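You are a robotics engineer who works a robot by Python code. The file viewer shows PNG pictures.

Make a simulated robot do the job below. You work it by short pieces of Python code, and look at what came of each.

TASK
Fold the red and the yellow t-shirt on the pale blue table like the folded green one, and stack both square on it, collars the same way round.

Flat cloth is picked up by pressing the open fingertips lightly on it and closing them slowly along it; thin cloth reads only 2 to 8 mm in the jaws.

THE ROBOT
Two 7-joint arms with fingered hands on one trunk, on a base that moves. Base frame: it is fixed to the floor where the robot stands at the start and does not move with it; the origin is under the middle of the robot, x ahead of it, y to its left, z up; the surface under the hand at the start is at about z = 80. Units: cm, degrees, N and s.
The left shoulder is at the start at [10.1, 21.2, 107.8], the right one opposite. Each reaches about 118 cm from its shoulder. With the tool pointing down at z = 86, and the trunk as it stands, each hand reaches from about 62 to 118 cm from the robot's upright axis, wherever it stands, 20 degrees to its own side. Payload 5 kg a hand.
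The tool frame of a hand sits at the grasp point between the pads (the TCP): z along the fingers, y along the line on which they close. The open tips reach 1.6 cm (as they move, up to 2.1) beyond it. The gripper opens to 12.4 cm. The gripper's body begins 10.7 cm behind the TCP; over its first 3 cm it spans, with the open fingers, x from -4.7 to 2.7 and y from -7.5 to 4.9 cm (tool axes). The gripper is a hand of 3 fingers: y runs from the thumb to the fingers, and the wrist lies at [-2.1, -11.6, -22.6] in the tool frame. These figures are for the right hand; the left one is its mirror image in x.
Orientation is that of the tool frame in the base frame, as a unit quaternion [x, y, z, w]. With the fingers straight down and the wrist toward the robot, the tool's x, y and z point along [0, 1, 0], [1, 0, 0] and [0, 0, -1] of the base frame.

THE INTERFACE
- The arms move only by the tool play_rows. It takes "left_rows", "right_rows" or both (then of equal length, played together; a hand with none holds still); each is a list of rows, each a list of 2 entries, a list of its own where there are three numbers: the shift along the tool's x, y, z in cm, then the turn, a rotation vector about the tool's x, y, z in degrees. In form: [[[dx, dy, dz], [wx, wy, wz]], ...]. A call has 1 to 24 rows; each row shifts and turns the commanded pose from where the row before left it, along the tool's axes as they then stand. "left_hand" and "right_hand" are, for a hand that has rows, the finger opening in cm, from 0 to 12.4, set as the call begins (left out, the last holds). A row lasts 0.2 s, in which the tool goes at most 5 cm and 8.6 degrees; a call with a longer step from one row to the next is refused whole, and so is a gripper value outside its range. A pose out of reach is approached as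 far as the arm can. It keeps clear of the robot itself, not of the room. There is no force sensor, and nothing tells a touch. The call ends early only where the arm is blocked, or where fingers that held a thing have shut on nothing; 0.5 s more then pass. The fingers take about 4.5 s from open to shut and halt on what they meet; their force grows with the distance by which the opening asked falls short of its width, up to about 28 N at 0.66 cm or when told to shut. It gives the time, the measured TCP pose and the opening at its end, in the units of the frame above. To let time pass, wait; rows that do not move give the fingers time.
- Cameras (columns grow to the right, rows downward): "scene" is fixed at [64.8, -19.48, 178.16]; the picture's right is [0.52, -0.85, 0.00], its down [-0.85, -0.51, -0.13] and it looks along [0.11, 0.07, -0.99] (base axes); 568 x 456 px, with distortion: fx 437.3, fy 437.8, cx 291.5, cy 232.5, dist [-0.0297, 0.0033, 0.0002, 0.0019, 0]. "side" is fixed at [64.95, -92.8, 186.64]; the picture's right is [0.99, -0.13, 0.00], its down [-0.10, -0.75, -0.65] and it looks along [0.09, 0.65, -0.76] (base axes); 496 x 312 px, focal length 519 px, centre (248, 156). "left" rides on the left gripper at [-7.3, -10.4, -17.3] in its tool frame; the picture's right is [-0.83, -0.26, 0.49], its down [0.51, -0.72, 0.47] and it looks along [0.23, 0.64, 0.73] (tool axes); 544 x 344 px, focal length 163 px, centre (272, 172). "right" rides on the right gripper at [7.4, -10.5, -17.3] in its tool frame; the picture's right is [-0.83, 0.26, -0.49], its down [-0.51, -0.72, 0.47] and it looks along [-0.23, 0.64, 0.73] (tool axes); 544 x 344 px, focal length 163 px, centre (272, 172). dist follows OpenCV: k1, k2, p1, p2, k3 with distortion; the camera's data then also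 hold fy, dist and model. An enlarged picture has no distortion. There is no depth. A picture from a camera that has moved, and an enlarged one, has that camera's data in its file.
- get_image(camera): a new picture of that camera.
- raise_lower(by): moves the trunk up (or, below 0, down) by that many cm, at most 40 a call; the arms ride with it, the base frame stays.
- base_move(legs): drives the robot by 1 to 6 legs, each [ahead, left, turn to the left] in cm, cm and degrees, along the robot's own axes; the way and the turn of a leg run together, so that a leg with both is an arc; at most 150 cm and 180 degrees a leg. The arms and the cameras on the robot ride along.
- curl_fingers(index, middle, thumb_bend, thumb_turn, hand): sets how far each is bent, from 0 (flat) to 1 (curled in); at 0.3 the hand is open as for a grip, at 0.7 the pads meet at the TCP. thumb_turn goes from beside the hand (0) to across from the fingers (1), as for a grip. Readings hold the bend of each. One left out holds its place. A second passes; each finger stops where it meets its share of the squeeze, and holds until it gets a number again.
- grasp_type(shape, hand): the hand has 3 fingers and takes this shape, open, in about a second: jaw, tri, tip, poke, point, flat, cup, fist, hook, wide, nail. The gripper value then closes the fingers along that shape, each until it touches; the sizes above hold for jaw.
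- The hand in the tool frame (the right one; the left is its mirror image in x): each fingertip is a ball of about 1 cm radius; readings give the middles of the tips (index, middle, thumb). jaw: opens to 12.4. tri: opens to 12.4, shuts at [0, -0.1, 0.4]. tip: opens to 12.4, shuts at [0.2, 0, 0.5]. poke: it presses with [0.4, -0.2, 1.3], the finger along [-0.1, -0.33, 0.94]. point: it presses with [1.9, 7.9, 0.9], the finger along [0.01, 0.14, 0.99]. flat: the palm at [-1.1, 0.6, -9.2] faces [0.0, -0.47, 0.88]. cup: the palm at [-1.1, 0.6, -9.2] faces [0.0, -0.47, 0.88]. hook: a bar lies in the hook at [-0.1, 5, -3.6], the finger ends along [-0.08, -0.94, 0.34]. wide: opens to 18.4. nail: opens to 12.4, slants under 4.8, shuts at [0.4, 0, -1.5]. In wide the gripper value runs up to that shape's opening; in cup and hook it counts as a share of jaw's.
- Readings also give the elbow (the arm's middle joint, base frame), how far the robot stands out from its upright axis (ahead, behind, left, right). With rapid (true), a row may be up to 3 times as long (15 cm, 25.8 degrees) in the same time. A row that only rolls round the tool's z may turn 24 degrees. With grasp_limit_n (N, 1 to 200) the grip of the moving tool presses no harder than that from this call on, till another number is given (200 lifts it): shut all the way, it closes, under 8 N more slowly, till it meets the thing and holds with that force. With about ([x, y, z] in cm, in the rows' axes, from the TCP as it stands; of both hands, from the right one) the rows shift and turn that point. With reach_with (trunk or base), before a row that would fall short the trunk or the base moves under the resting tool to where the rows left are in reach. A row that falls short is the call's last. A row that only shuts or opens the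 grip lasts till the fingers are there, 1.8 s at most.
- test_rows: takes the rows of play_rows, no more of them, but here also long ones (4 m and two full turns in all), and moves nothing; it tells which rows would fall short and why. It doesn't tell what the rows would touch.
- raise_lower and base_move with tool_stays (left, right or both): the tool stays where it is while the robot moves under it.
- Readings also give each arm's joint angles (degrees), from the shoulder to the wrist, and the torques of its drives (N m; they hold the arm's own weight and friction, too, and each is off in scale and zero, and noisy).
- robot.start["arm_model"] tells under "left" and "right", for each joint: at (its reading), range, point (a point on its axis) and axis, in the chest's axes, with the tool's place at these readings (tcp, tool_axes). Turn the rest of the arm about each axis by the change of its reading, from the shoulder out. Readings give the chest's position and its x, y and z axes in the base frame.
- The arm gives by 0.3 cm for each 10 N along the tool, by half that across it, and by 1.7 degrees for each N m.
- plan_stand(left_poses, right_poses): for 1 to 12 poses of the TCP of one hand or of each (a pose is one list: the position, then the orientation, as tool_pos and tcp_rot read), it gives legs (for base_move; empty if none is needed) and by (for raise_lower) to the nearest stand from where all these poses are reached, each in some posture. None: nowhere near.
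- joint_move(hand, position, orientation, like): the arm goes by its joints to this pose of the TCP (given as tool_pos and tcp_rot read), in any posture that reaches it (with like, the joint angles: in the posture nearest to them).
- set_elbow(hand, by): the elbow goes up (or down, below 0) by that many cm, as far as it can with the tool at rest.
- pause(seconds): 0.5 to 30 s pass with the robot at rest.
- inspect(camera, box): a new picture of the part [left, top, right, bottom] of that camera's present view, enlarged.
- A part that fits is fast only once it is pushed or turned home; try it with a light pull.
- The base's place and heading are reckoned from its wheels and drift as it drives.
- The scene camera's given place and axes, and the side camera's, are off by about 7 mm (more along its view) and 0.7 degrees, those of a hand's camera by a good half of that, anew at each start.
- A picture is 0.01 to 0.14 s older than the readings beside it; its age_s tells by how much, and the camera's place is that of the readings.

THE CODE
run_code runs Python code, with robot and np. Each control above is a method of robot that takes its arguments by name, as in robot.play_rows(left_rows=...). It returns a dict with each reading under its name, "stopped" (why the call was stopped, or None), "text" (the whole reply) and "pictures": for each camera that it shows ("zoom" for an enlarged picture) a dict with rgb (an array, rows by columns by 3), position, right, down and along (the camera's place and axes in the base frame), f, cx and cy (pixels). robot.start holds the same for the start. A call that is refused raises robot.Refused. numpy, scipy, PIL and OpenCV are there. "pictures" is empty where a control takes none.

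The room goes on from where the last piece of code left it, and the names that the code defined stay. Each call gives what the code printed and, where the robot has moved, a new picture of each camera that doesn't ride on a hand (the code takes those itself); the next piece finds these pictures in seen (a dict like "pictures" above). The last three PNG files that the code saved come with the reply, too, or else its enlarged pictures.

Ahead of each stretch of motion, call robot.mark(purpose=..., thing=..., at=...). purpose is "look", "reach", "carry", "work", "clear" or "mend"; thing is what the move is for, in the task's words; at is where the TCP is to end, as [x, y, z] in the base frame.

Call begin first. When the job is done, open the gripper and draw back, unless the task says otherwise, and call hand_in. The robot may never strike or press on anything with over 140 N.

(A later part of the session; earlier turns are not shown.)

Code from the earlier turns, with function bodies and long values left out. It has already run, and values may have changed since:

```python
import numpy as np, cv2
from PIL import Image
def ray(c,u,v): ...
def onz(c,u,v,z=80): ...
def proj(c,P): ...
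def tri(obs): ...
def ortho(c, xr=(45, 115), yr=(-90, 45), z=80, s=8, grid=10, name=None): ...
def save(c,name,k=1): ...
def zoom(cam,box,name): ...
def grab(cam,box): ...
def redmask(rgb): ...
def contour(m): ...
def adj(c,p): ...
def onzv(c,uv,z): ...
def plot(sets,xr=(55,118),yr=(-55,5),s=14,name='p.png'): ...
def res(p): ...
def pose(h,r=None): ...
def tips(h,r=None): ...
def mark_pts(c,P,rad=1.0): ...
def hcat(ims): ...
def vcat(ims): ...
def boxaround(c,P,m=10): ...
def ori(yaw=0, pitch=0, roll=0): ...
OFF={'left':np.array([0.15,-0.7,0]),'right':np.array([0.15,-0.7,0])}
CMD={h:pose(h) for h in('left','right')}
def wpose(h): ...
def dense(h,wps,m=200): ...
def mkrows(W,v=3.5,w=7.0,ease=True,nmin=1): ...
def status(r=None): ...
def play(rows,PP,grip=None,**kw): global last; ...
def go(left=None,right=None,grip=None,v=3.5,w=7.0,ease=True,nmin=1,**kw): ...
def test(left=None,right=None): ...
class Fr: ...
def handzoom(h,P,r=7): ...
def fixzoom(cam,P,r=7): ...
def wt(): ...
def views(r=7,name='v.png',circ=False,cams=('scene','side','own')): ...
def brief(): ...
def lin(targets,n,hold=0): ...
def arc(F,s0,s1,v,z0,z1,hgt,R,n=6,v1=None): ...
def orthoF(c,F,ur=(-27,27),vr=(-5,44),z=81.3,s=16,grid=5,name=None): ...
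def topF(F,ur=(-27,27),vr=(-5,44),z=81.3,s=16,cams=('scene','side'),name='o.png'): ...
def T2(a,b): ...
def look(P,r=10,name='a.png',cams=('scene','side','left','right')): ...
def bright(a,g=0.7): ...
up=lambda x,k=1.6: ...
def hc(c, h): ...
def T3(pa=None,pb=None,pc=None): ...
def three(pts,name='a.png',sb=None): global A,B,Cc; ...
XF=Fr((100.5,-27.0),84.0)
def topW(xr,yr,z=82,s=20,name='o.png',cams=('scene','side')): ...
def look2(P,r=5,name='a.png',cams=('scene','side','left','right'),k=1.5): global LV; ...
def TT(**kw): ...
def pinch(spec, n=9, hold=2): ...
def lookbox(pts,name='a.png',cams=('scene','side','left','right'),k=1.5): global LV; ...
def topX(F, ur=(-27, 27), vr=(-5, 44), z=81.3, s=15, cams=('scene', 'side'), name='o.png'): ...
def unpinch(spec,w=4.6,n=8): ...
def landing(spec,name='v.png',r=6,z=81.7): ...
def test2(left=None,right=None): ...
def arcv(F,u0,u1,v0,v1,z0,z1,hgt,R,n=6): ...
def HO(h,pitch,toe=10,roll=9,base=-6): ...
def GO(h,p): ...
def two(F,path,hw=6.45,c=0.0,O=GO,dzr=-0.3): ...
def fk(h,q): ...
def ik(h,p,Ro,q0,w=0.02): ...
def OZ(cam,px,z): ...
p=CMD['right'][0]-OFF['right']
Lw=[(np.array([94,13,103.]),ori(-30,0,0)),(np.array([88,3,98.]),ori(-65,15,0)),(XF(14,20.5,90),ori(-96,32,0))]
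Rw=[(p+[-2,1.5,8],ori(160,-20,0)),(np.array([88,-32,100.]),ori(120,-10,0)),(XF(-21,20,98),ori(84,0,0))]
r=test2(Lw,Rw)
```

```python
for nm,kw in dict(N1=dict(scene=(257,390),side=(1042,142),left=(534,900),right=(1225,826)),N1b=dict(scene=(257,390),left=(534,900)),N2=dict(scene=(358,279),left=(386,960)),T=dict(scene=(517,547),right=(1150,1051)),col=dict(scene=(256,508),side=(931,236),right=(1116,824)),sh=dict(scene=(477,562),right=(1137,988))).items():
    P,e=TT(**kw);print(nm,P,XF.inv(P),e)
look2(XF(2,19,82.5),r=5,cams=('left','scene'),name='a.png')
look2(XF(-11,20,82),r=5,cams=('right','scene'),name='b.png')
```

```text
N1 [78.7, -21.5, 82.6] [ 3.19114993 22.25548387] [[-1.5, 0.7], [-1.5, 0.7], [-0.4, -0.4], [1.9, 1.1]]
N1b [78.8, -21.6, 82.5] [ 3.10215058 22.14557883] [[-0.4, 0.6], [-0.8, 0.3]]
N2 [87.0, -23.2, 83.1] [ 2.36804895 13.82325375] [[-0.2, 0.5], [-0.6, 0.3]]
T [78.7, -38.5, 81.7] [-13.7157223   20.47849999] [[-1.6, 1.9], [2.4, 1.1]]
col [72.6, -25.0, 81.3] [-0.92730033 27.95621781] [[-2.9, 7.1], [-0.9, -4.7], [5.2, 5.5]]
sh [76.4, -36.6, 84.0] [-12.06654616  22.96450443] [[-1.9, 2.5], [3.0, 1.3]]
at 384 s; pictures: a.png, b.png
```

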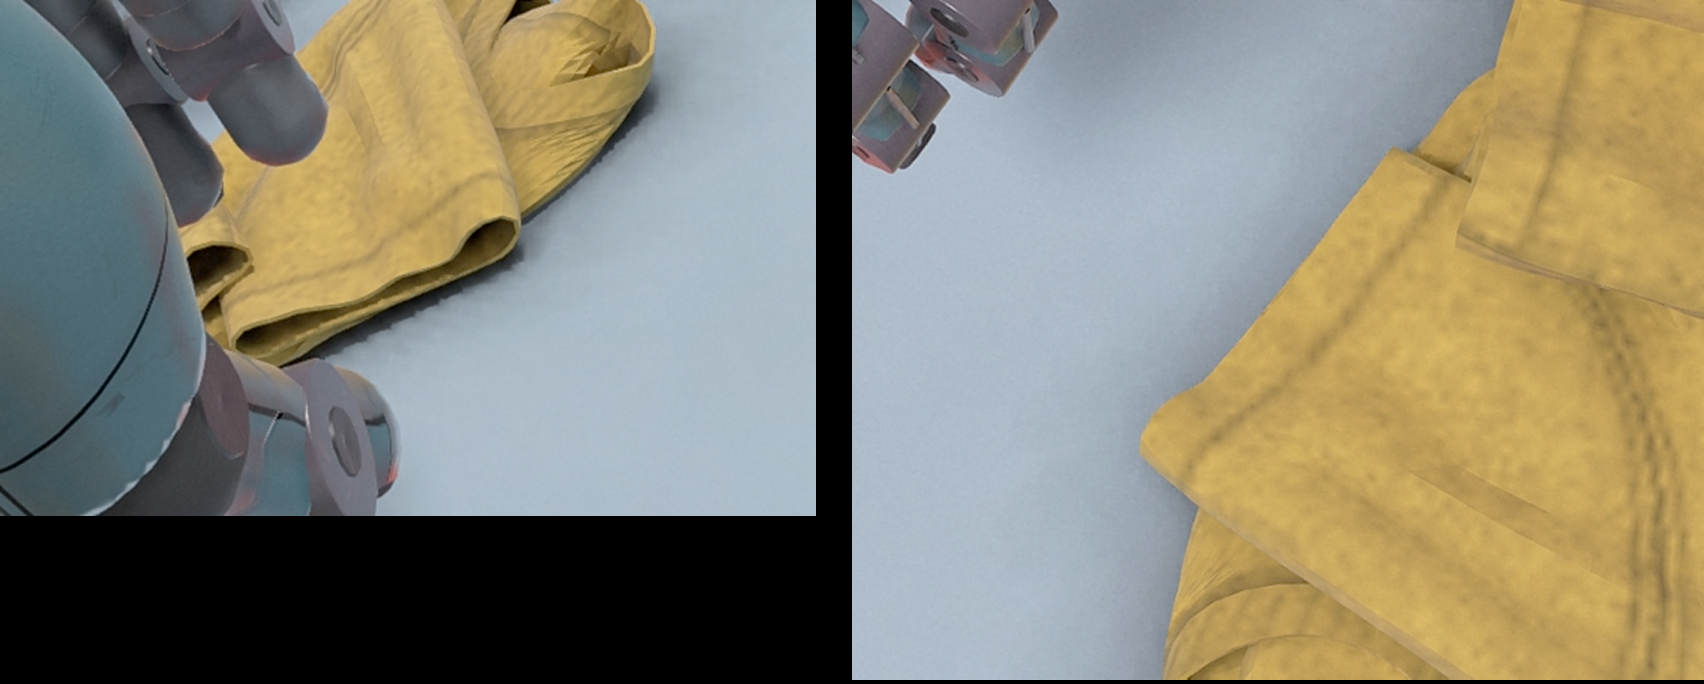

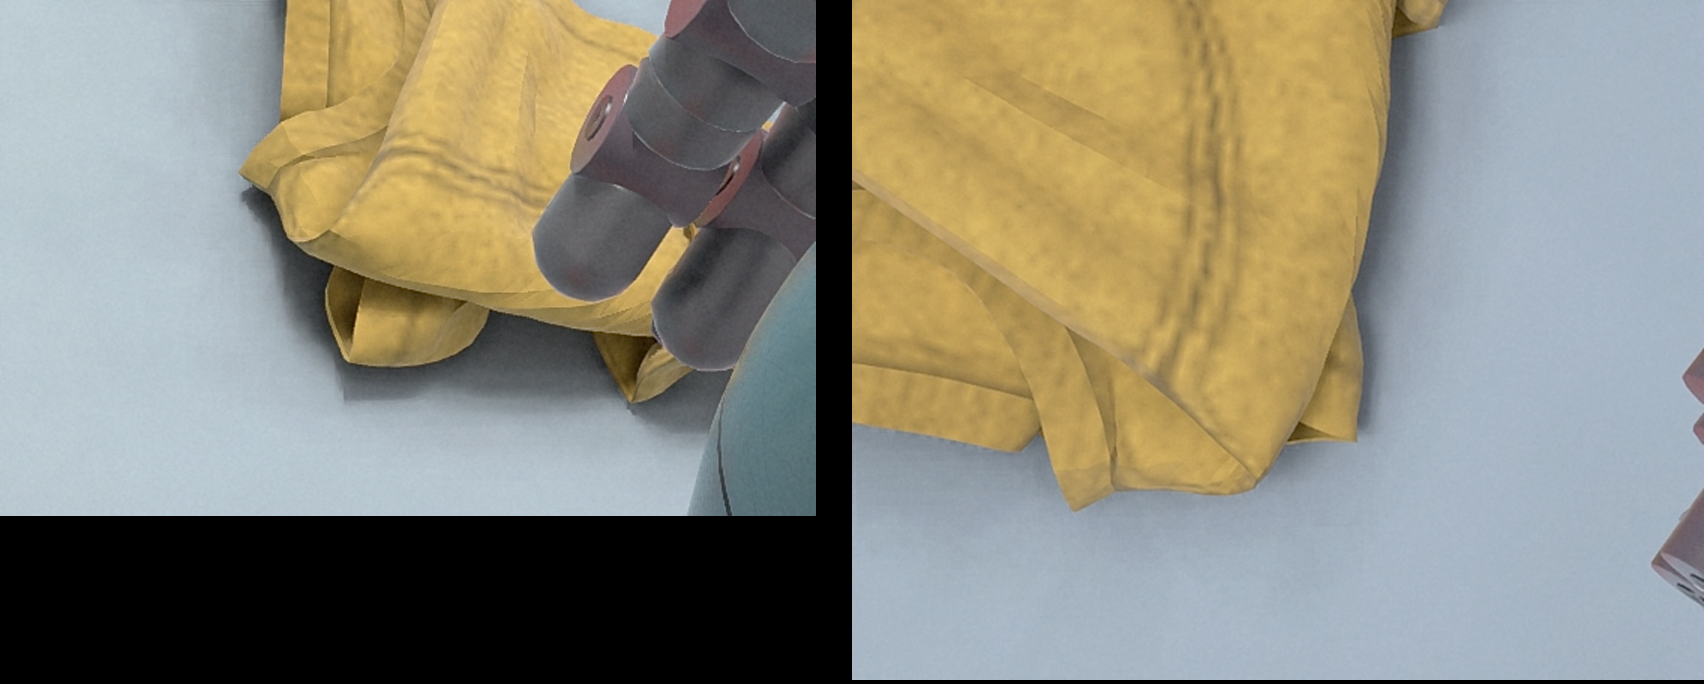

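```python
RN=ori(-96,15,0)
go(left=[(XF(5,20.3,87.5),ori(-96,22,0)),(XF(1.9,20.3,85.5),RN),(XF(1.7,20.3,83.3),RN)],v=2.5);brief()
look2(XF(2,20,83),r=5,name='a.png')
pinch({'left':(0.5,0.55)},n=9)
look2(XF(1.5,20,83.5),r=5,name='b.png')
```

```text
l z 83.30 err [-0.02  0.03  0.01] rot [ 0.3 -0.  -0.1] g 4.08 [[-0.79, 2.96, 0.46], [1.55, 3.0, 0.45], [0.0, -3.13, 0.38]] [39.76, 8.26, 15.72, 3.81, 1.54, 0.2, 0.25]
r z 98.00 err [-0.14  0.02 -0.01] rot [ 0.2  0.1 -0. ] g 4.64 [[0.76, 3.2, 0.44], [-1.57, 3.17, 0.5], [0.03, -3.39, 0.25]] [39.48, 3.52, 17.72, 0.65, 0.44, 0.58, 0.29]
l z 83.85 err [0.   0.02 0.05] rot [ 0.3 -0.  -0.1] g 0.0 [[-0.91, 0.29, 0.56], [1.67, 0.08, 0.39], [0.11, -0.66, 0.33]] [39.51, 7.9, 15.49, 3.69, 1.57, 0.11, 0.27]
r z 98.00 err [-0.14  0.03 -0.02] rot [ 0.2  0.1 -0. ] g 4.64 [[0.76, 3.2, 0.44], [-1.57, 3.17, 0.5], [0.03, -3.39, 0.25]] [40.23, 3.37, 17.95, 0.38, 0.42, 0.56, 0.21]
at 393 s; pictures: scene, side, a.png, b.png
```

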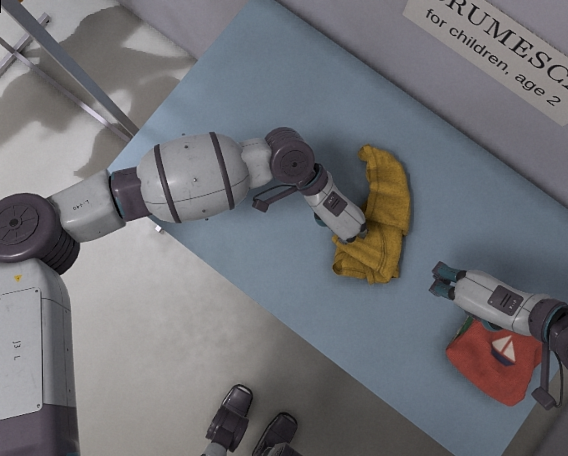

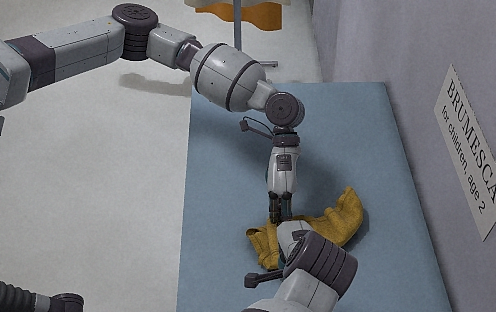

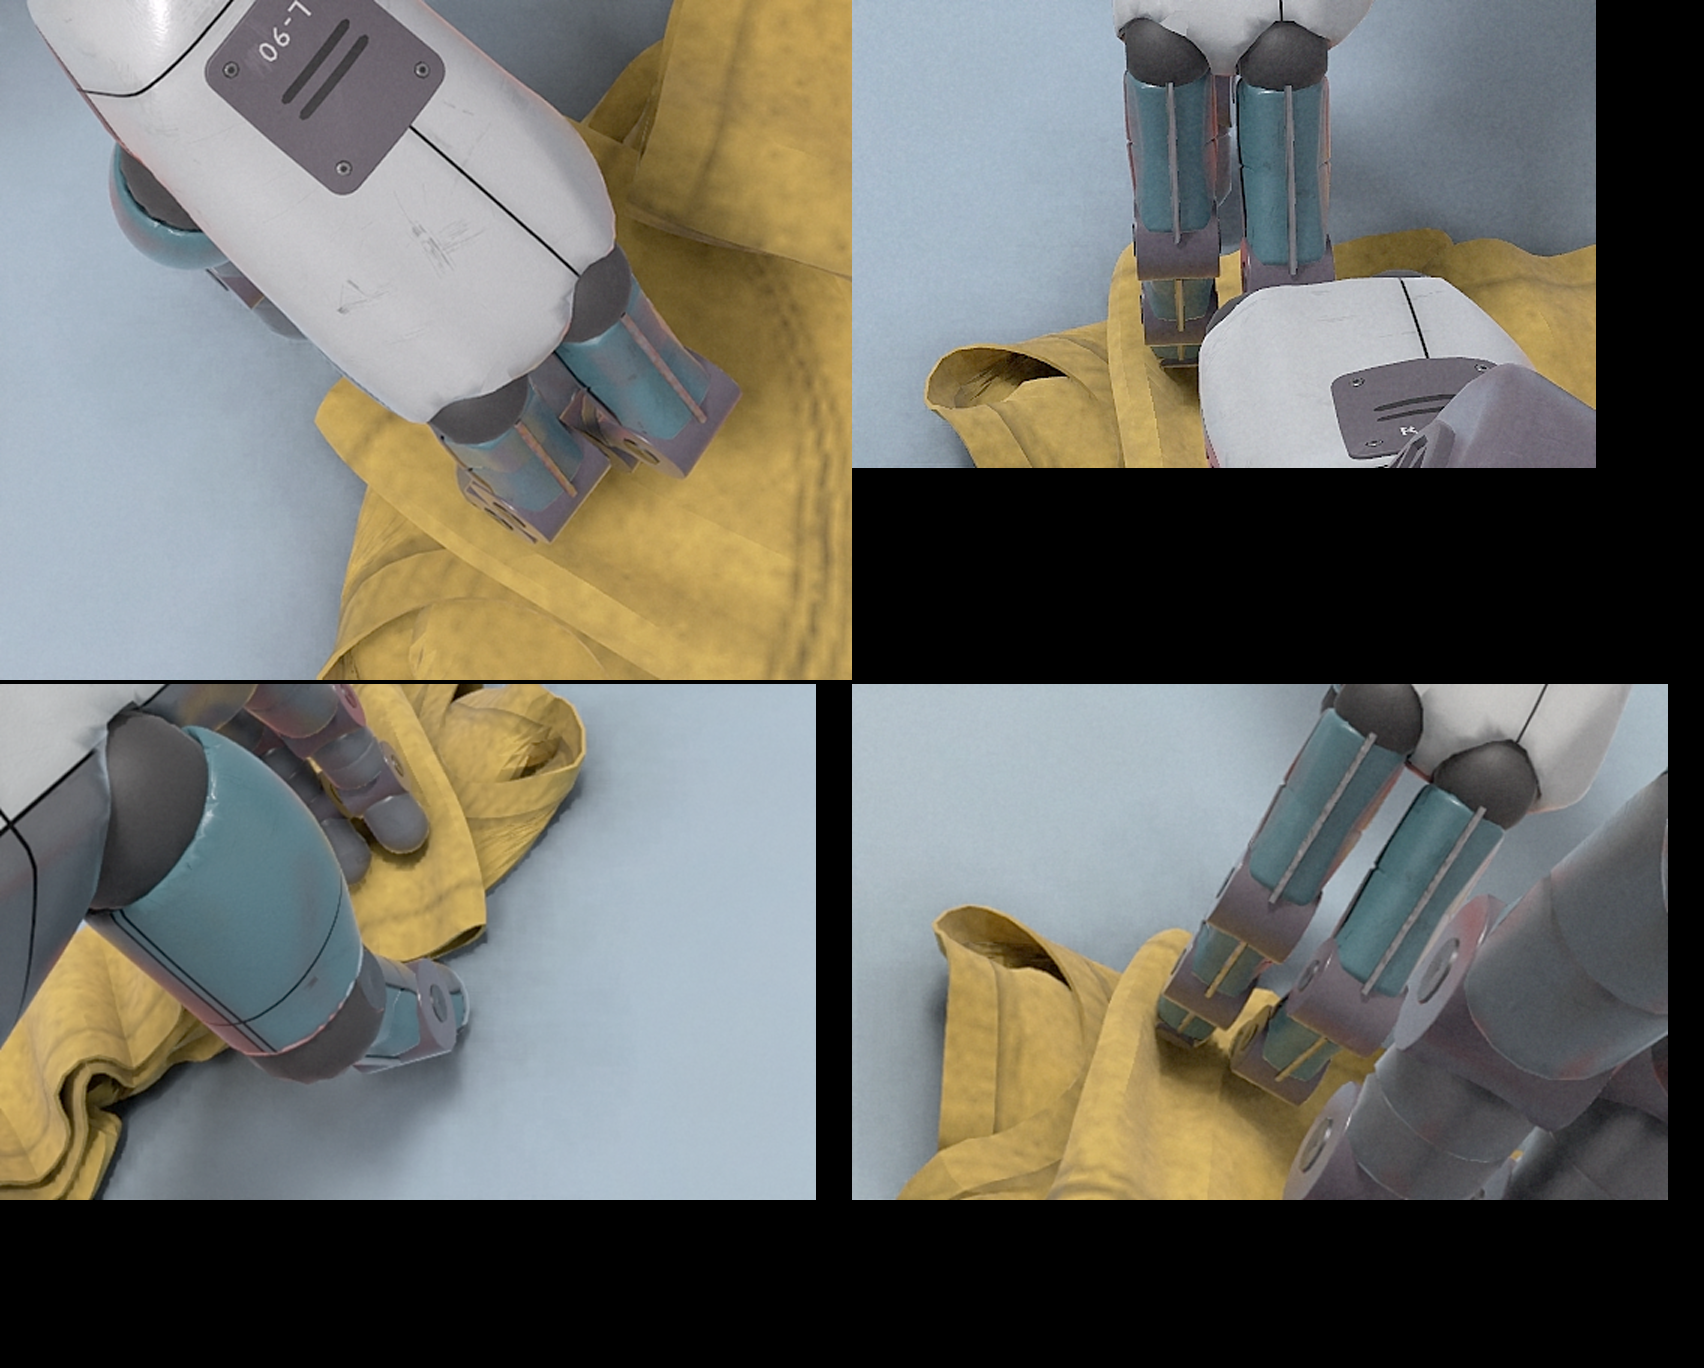

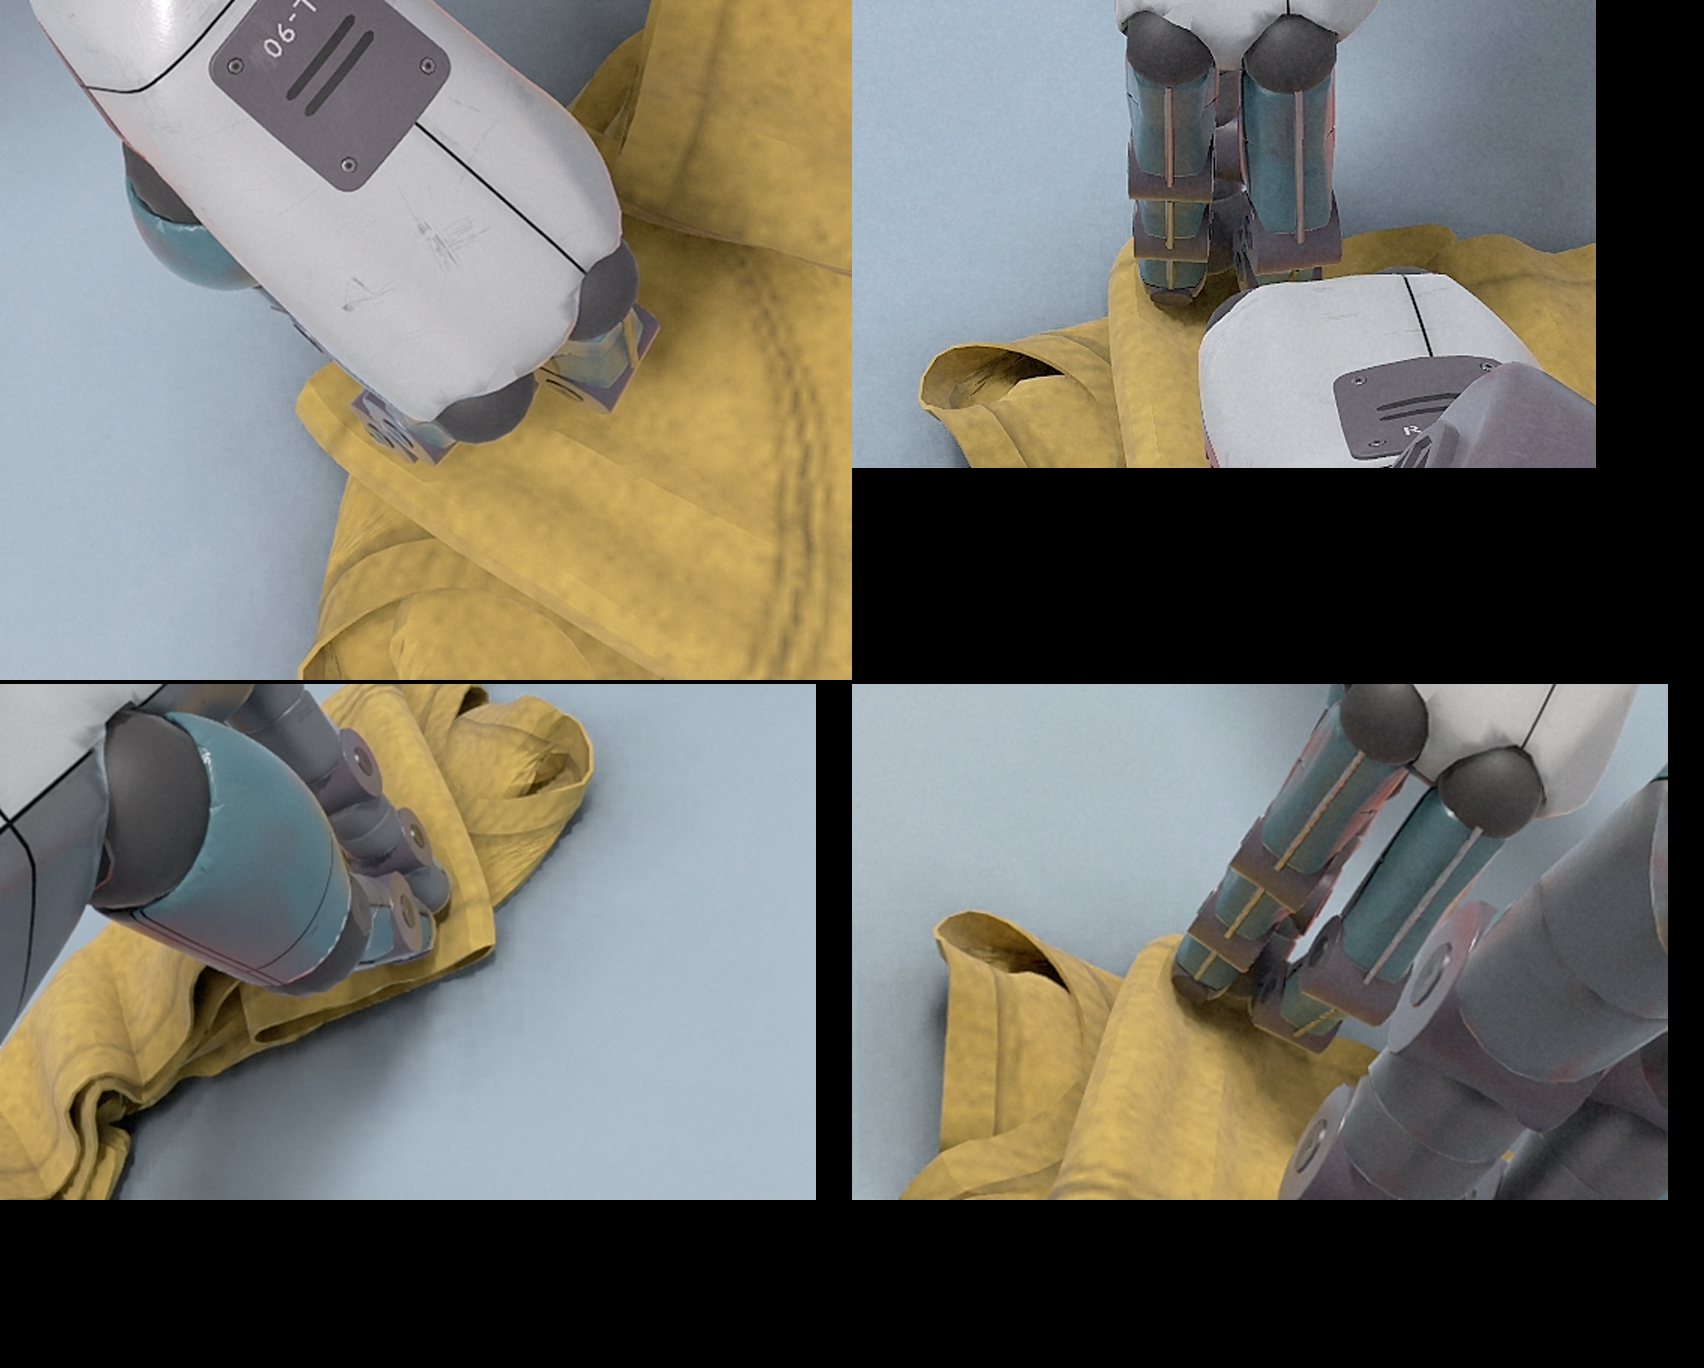

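```python
robot.mark(purpose="mend",thing="yellow t-shirt, slide the sleeve out",at=list(map(float,XF(10,21.5,83.2))))
R30=ori(-96,28,0)
play(*lin({'left':(XF(0.9,20.9,84.6),R30)},6),grip={'left':2.6})
go(left=[(XF(0.9,20.9,83.05),R30)],v=1.5);brief()
look2(XF(2,20,83),r=5,name='a.png',cams=('left','right'))
go(left=[(XF(10,21.5,83.05),R30)],v=1.6);brief()
topX(XF)
```

```text
l z 83.05 err [0.01 0.06 0.2 ] rot [0.4 0.  0. ] g 2.72 [[-0.91, 2.35, 0.45], [1.57, 2.21, 0.55], [-0.01, -2.18, 0.31]] [36.46, 10.06, 12.43, 4.84, 1.27, -0.1, 0.28]
r z 98.00 err [-0.18  0.05  0.01] rot [ 0.2  0.1 -0. ] g 4.64 [[0.76, 3.2, 0.44], [-1.57, 3.17, 0.5], [0.03, -3.39, 0.25]] [39.79, 3.57, 17.86, 1.03, 0.54, 0.58, 0.23]
l z 83.05 err [-0.11 -0.14  0.34] rot [ 0.2  0.2 -0. ] g 2.6 [[-0.91, 2.35, 0.45], [1.57, 2.21, 0.55], [-0.06, -2.39, 0.5]] [33.82, 14.96, 11.13, 1.7, 0.28, -0.5, 0.21]
r z 98.00 err [-0.2  -0.03 -0.01] rot [ 0.2  0.1 -0. ] g 4.64 [[0.76, 3.2, 0.44], [-1.57, 3.17, 0.5], [0.03, -3.39, 0.25]] [40.37, 3.49, 18.08, 0.61, 0.32, 0.4, 0.18]
at 400 s; pictures: scene, side, a.png, o.png
```

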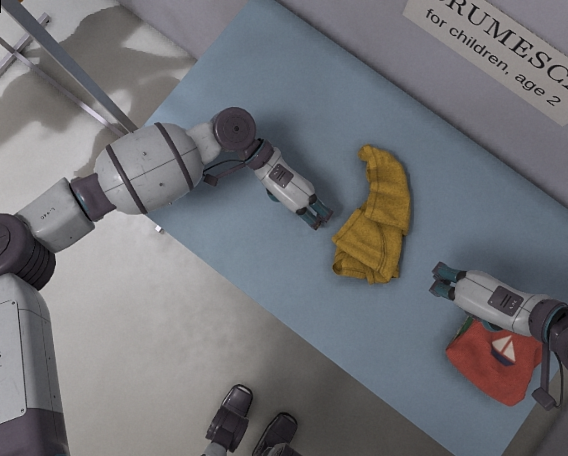

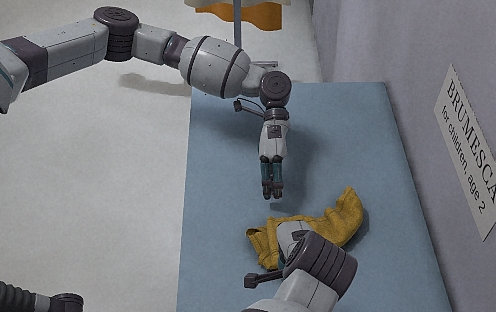

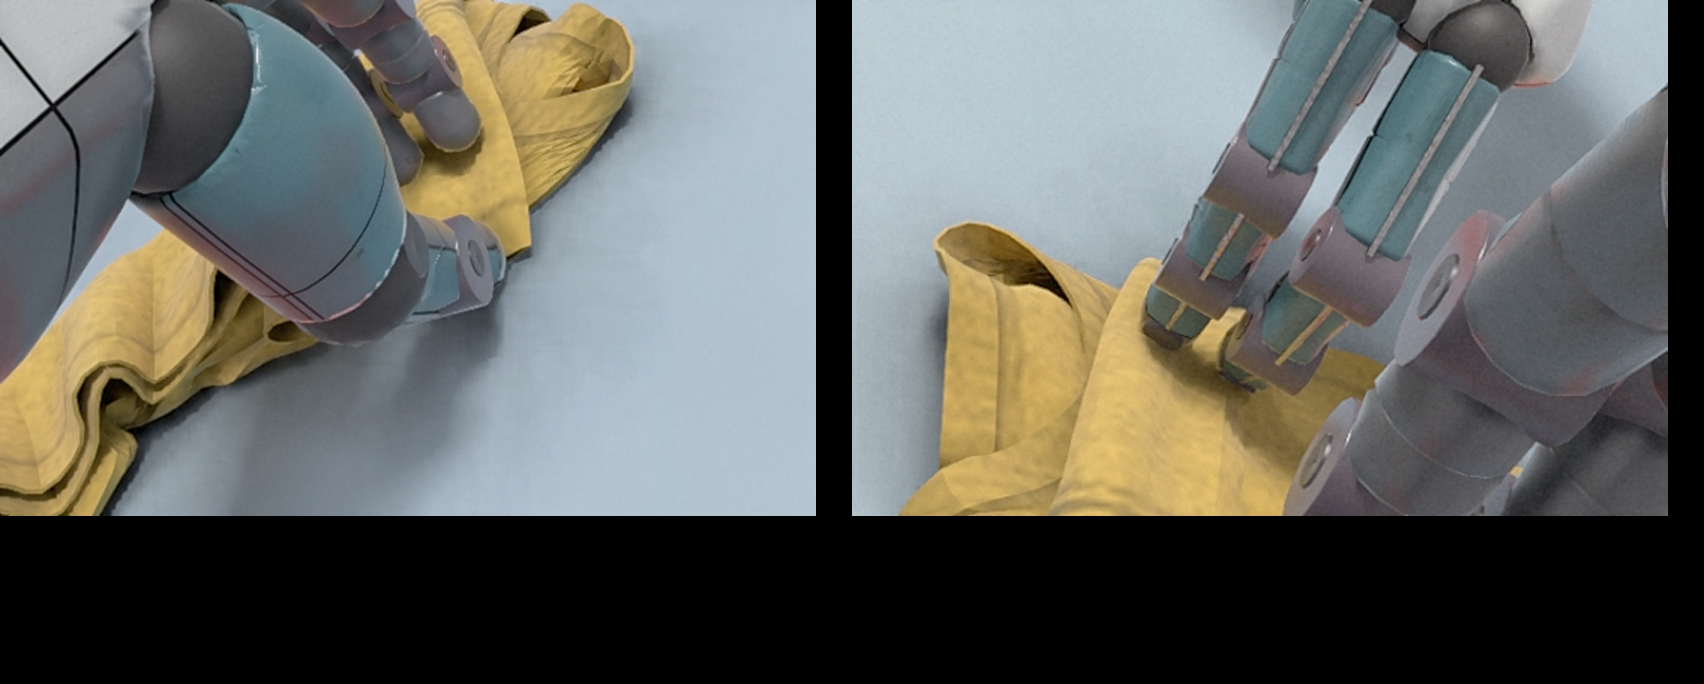

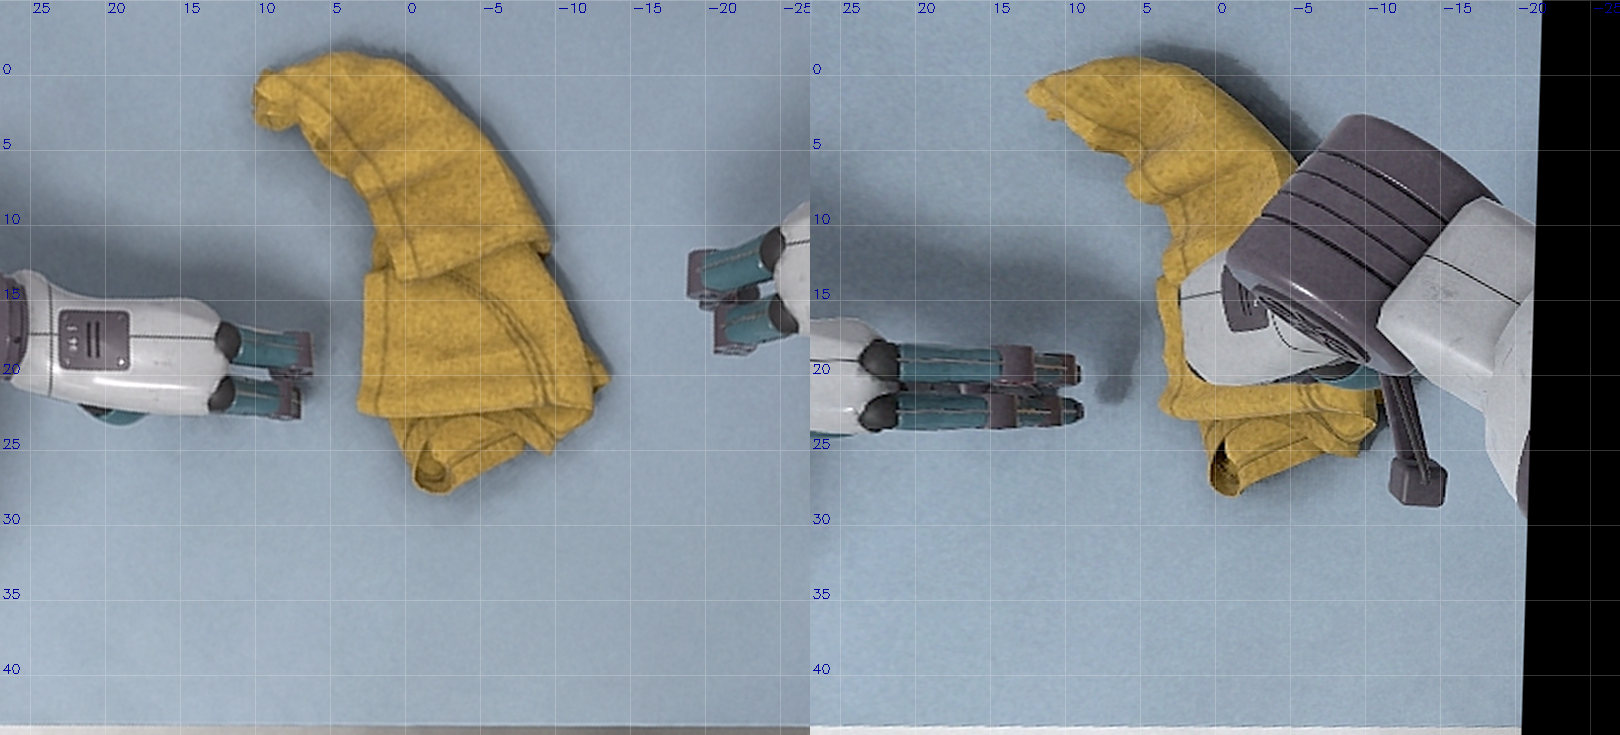

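```python
go(left=[(XF(12,15,89),ori(-96,25,0))],v=3)
ims=[handzoom('left',XF(1.5,12,83),3.5),handzoom('left',XF(7,4,83),4.5)]
Image.fromarray(vcat([cv2.resize(bright(x['rgb'],0.7),None,fx=2,fy=2,interpolation=cv2.INTER_CUBIC) for x in ims])).save('a.png')
lookbox([XF(u,v,z) for u in(-11,11) for v in(-2,16) for z in(81,86)],name='b.png')
```

```text
at 401 s; pictures: scene, side, a.png, b.png
```

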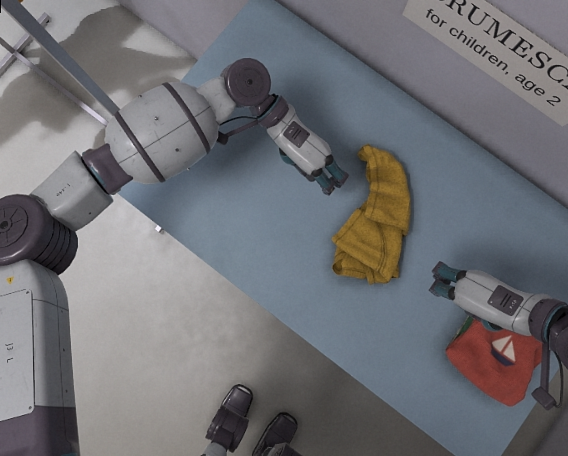

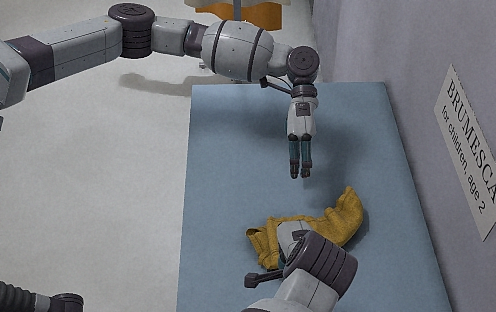

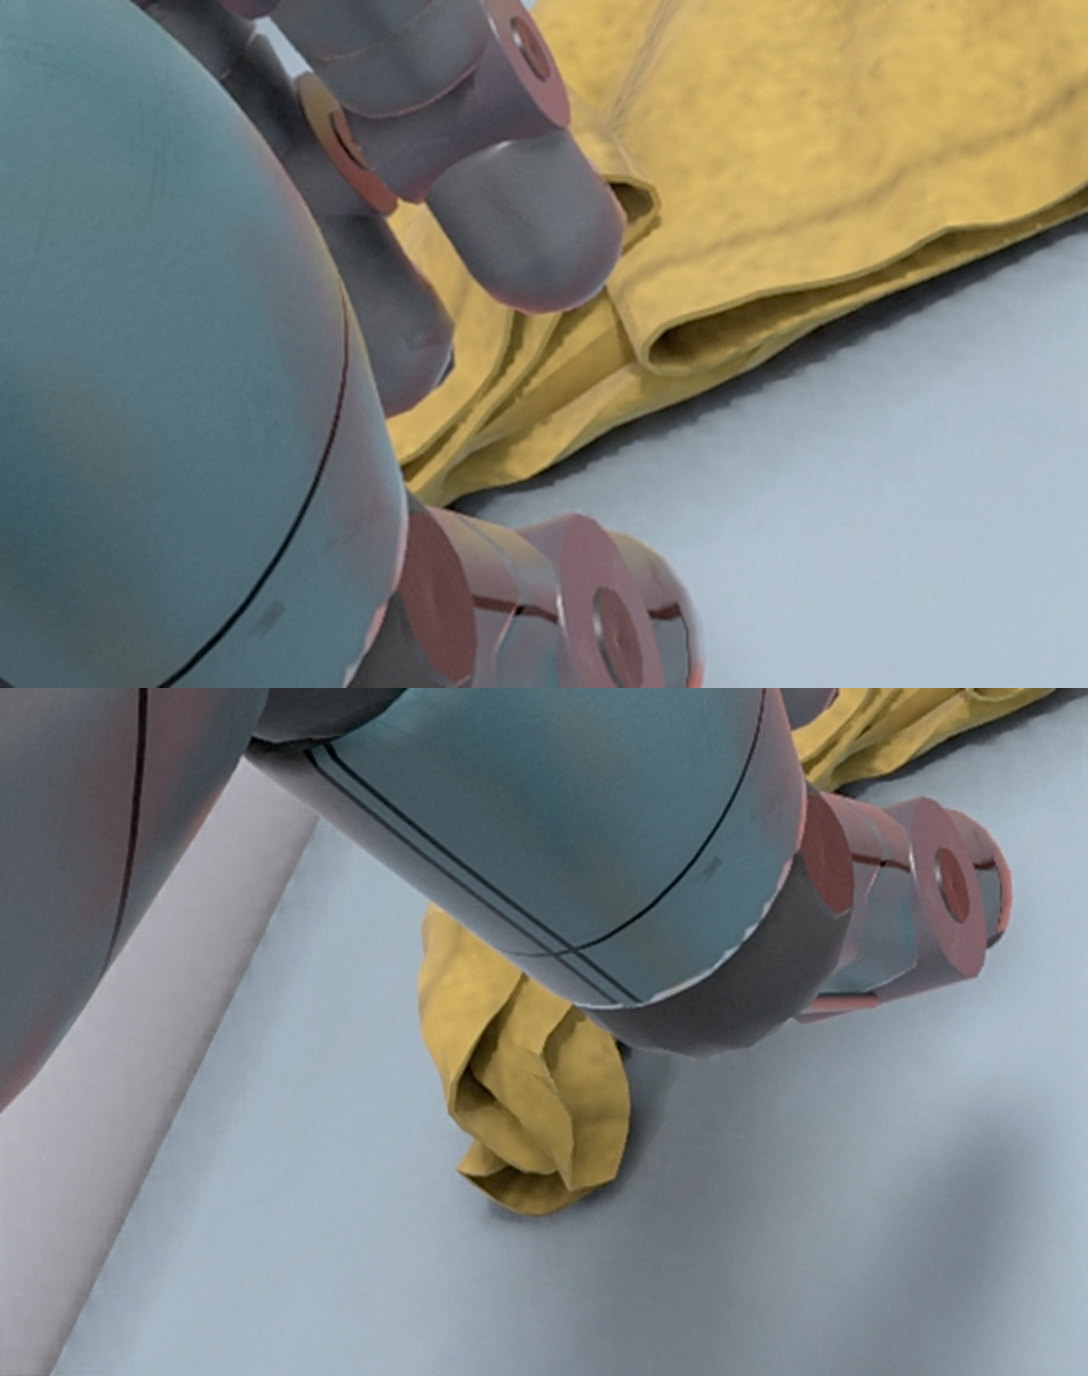

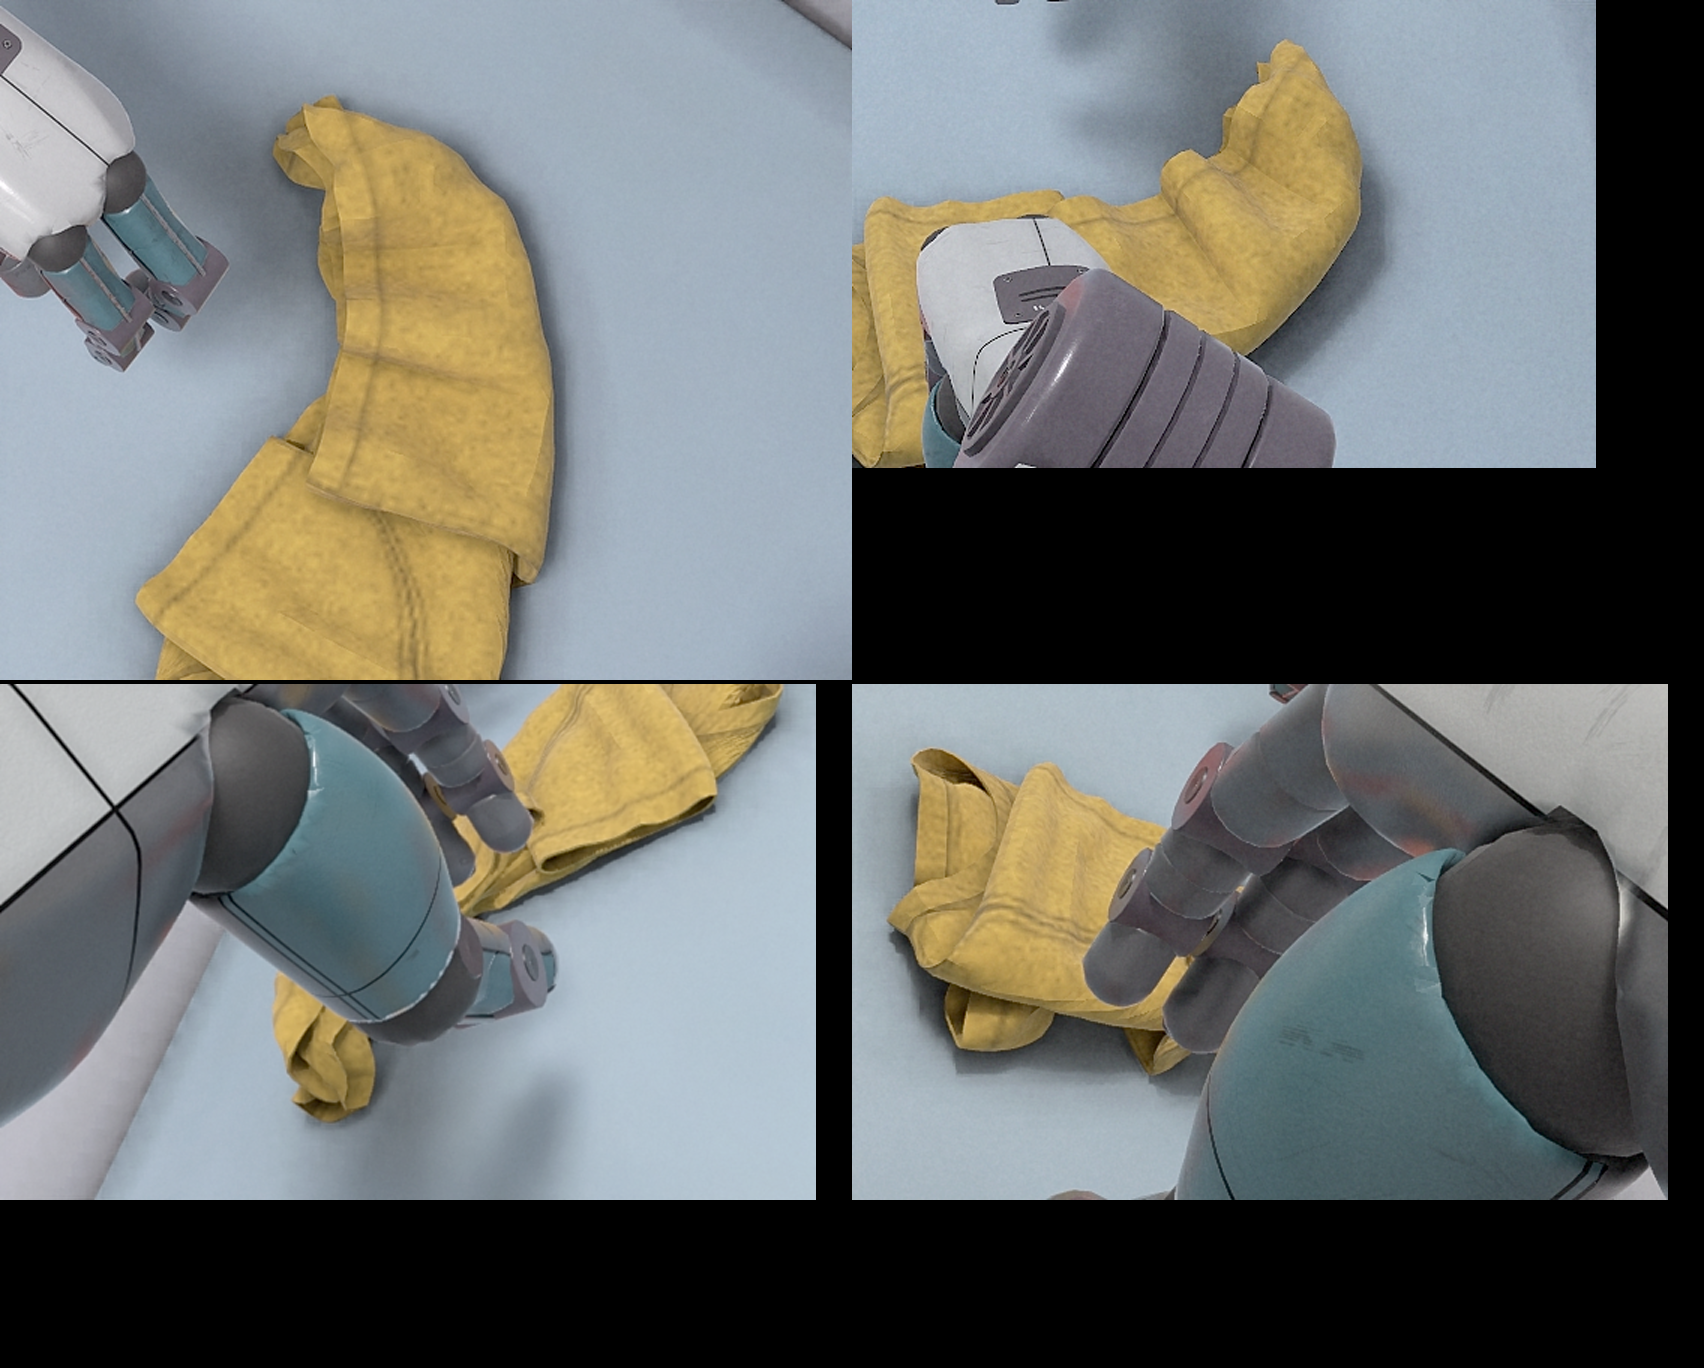

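```python
look2(XF(9,1.5,83),r=3.5,name='a.png',cams=('scene','side','left','right'))
```

```text
at 401 s; pictures: a.png
```

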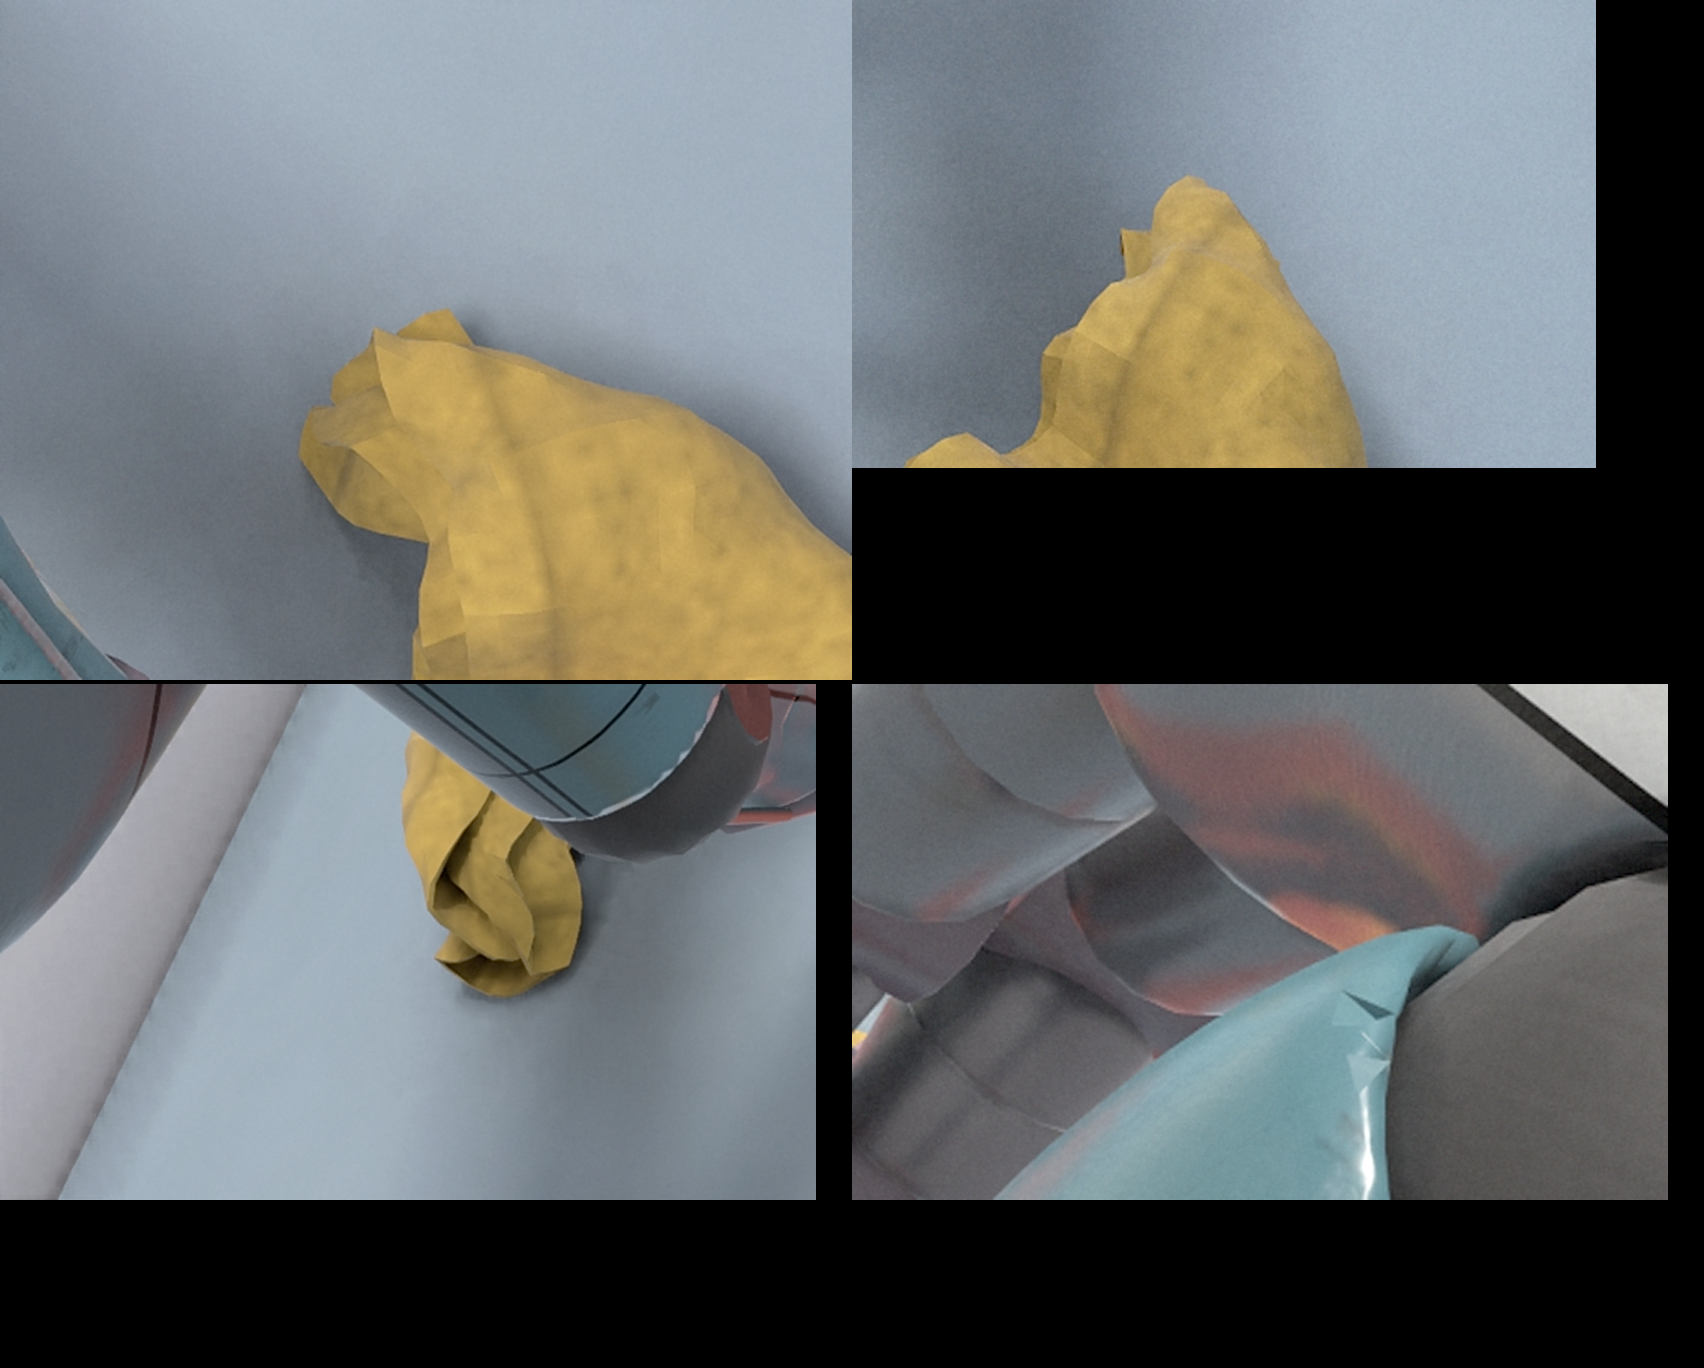

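```python
look2(XF(0,11.5,83.5),r=4.5,name='a.png',cams=('scene','side','left','right'))
```

```text
at 401 s; pictures: a.png
```

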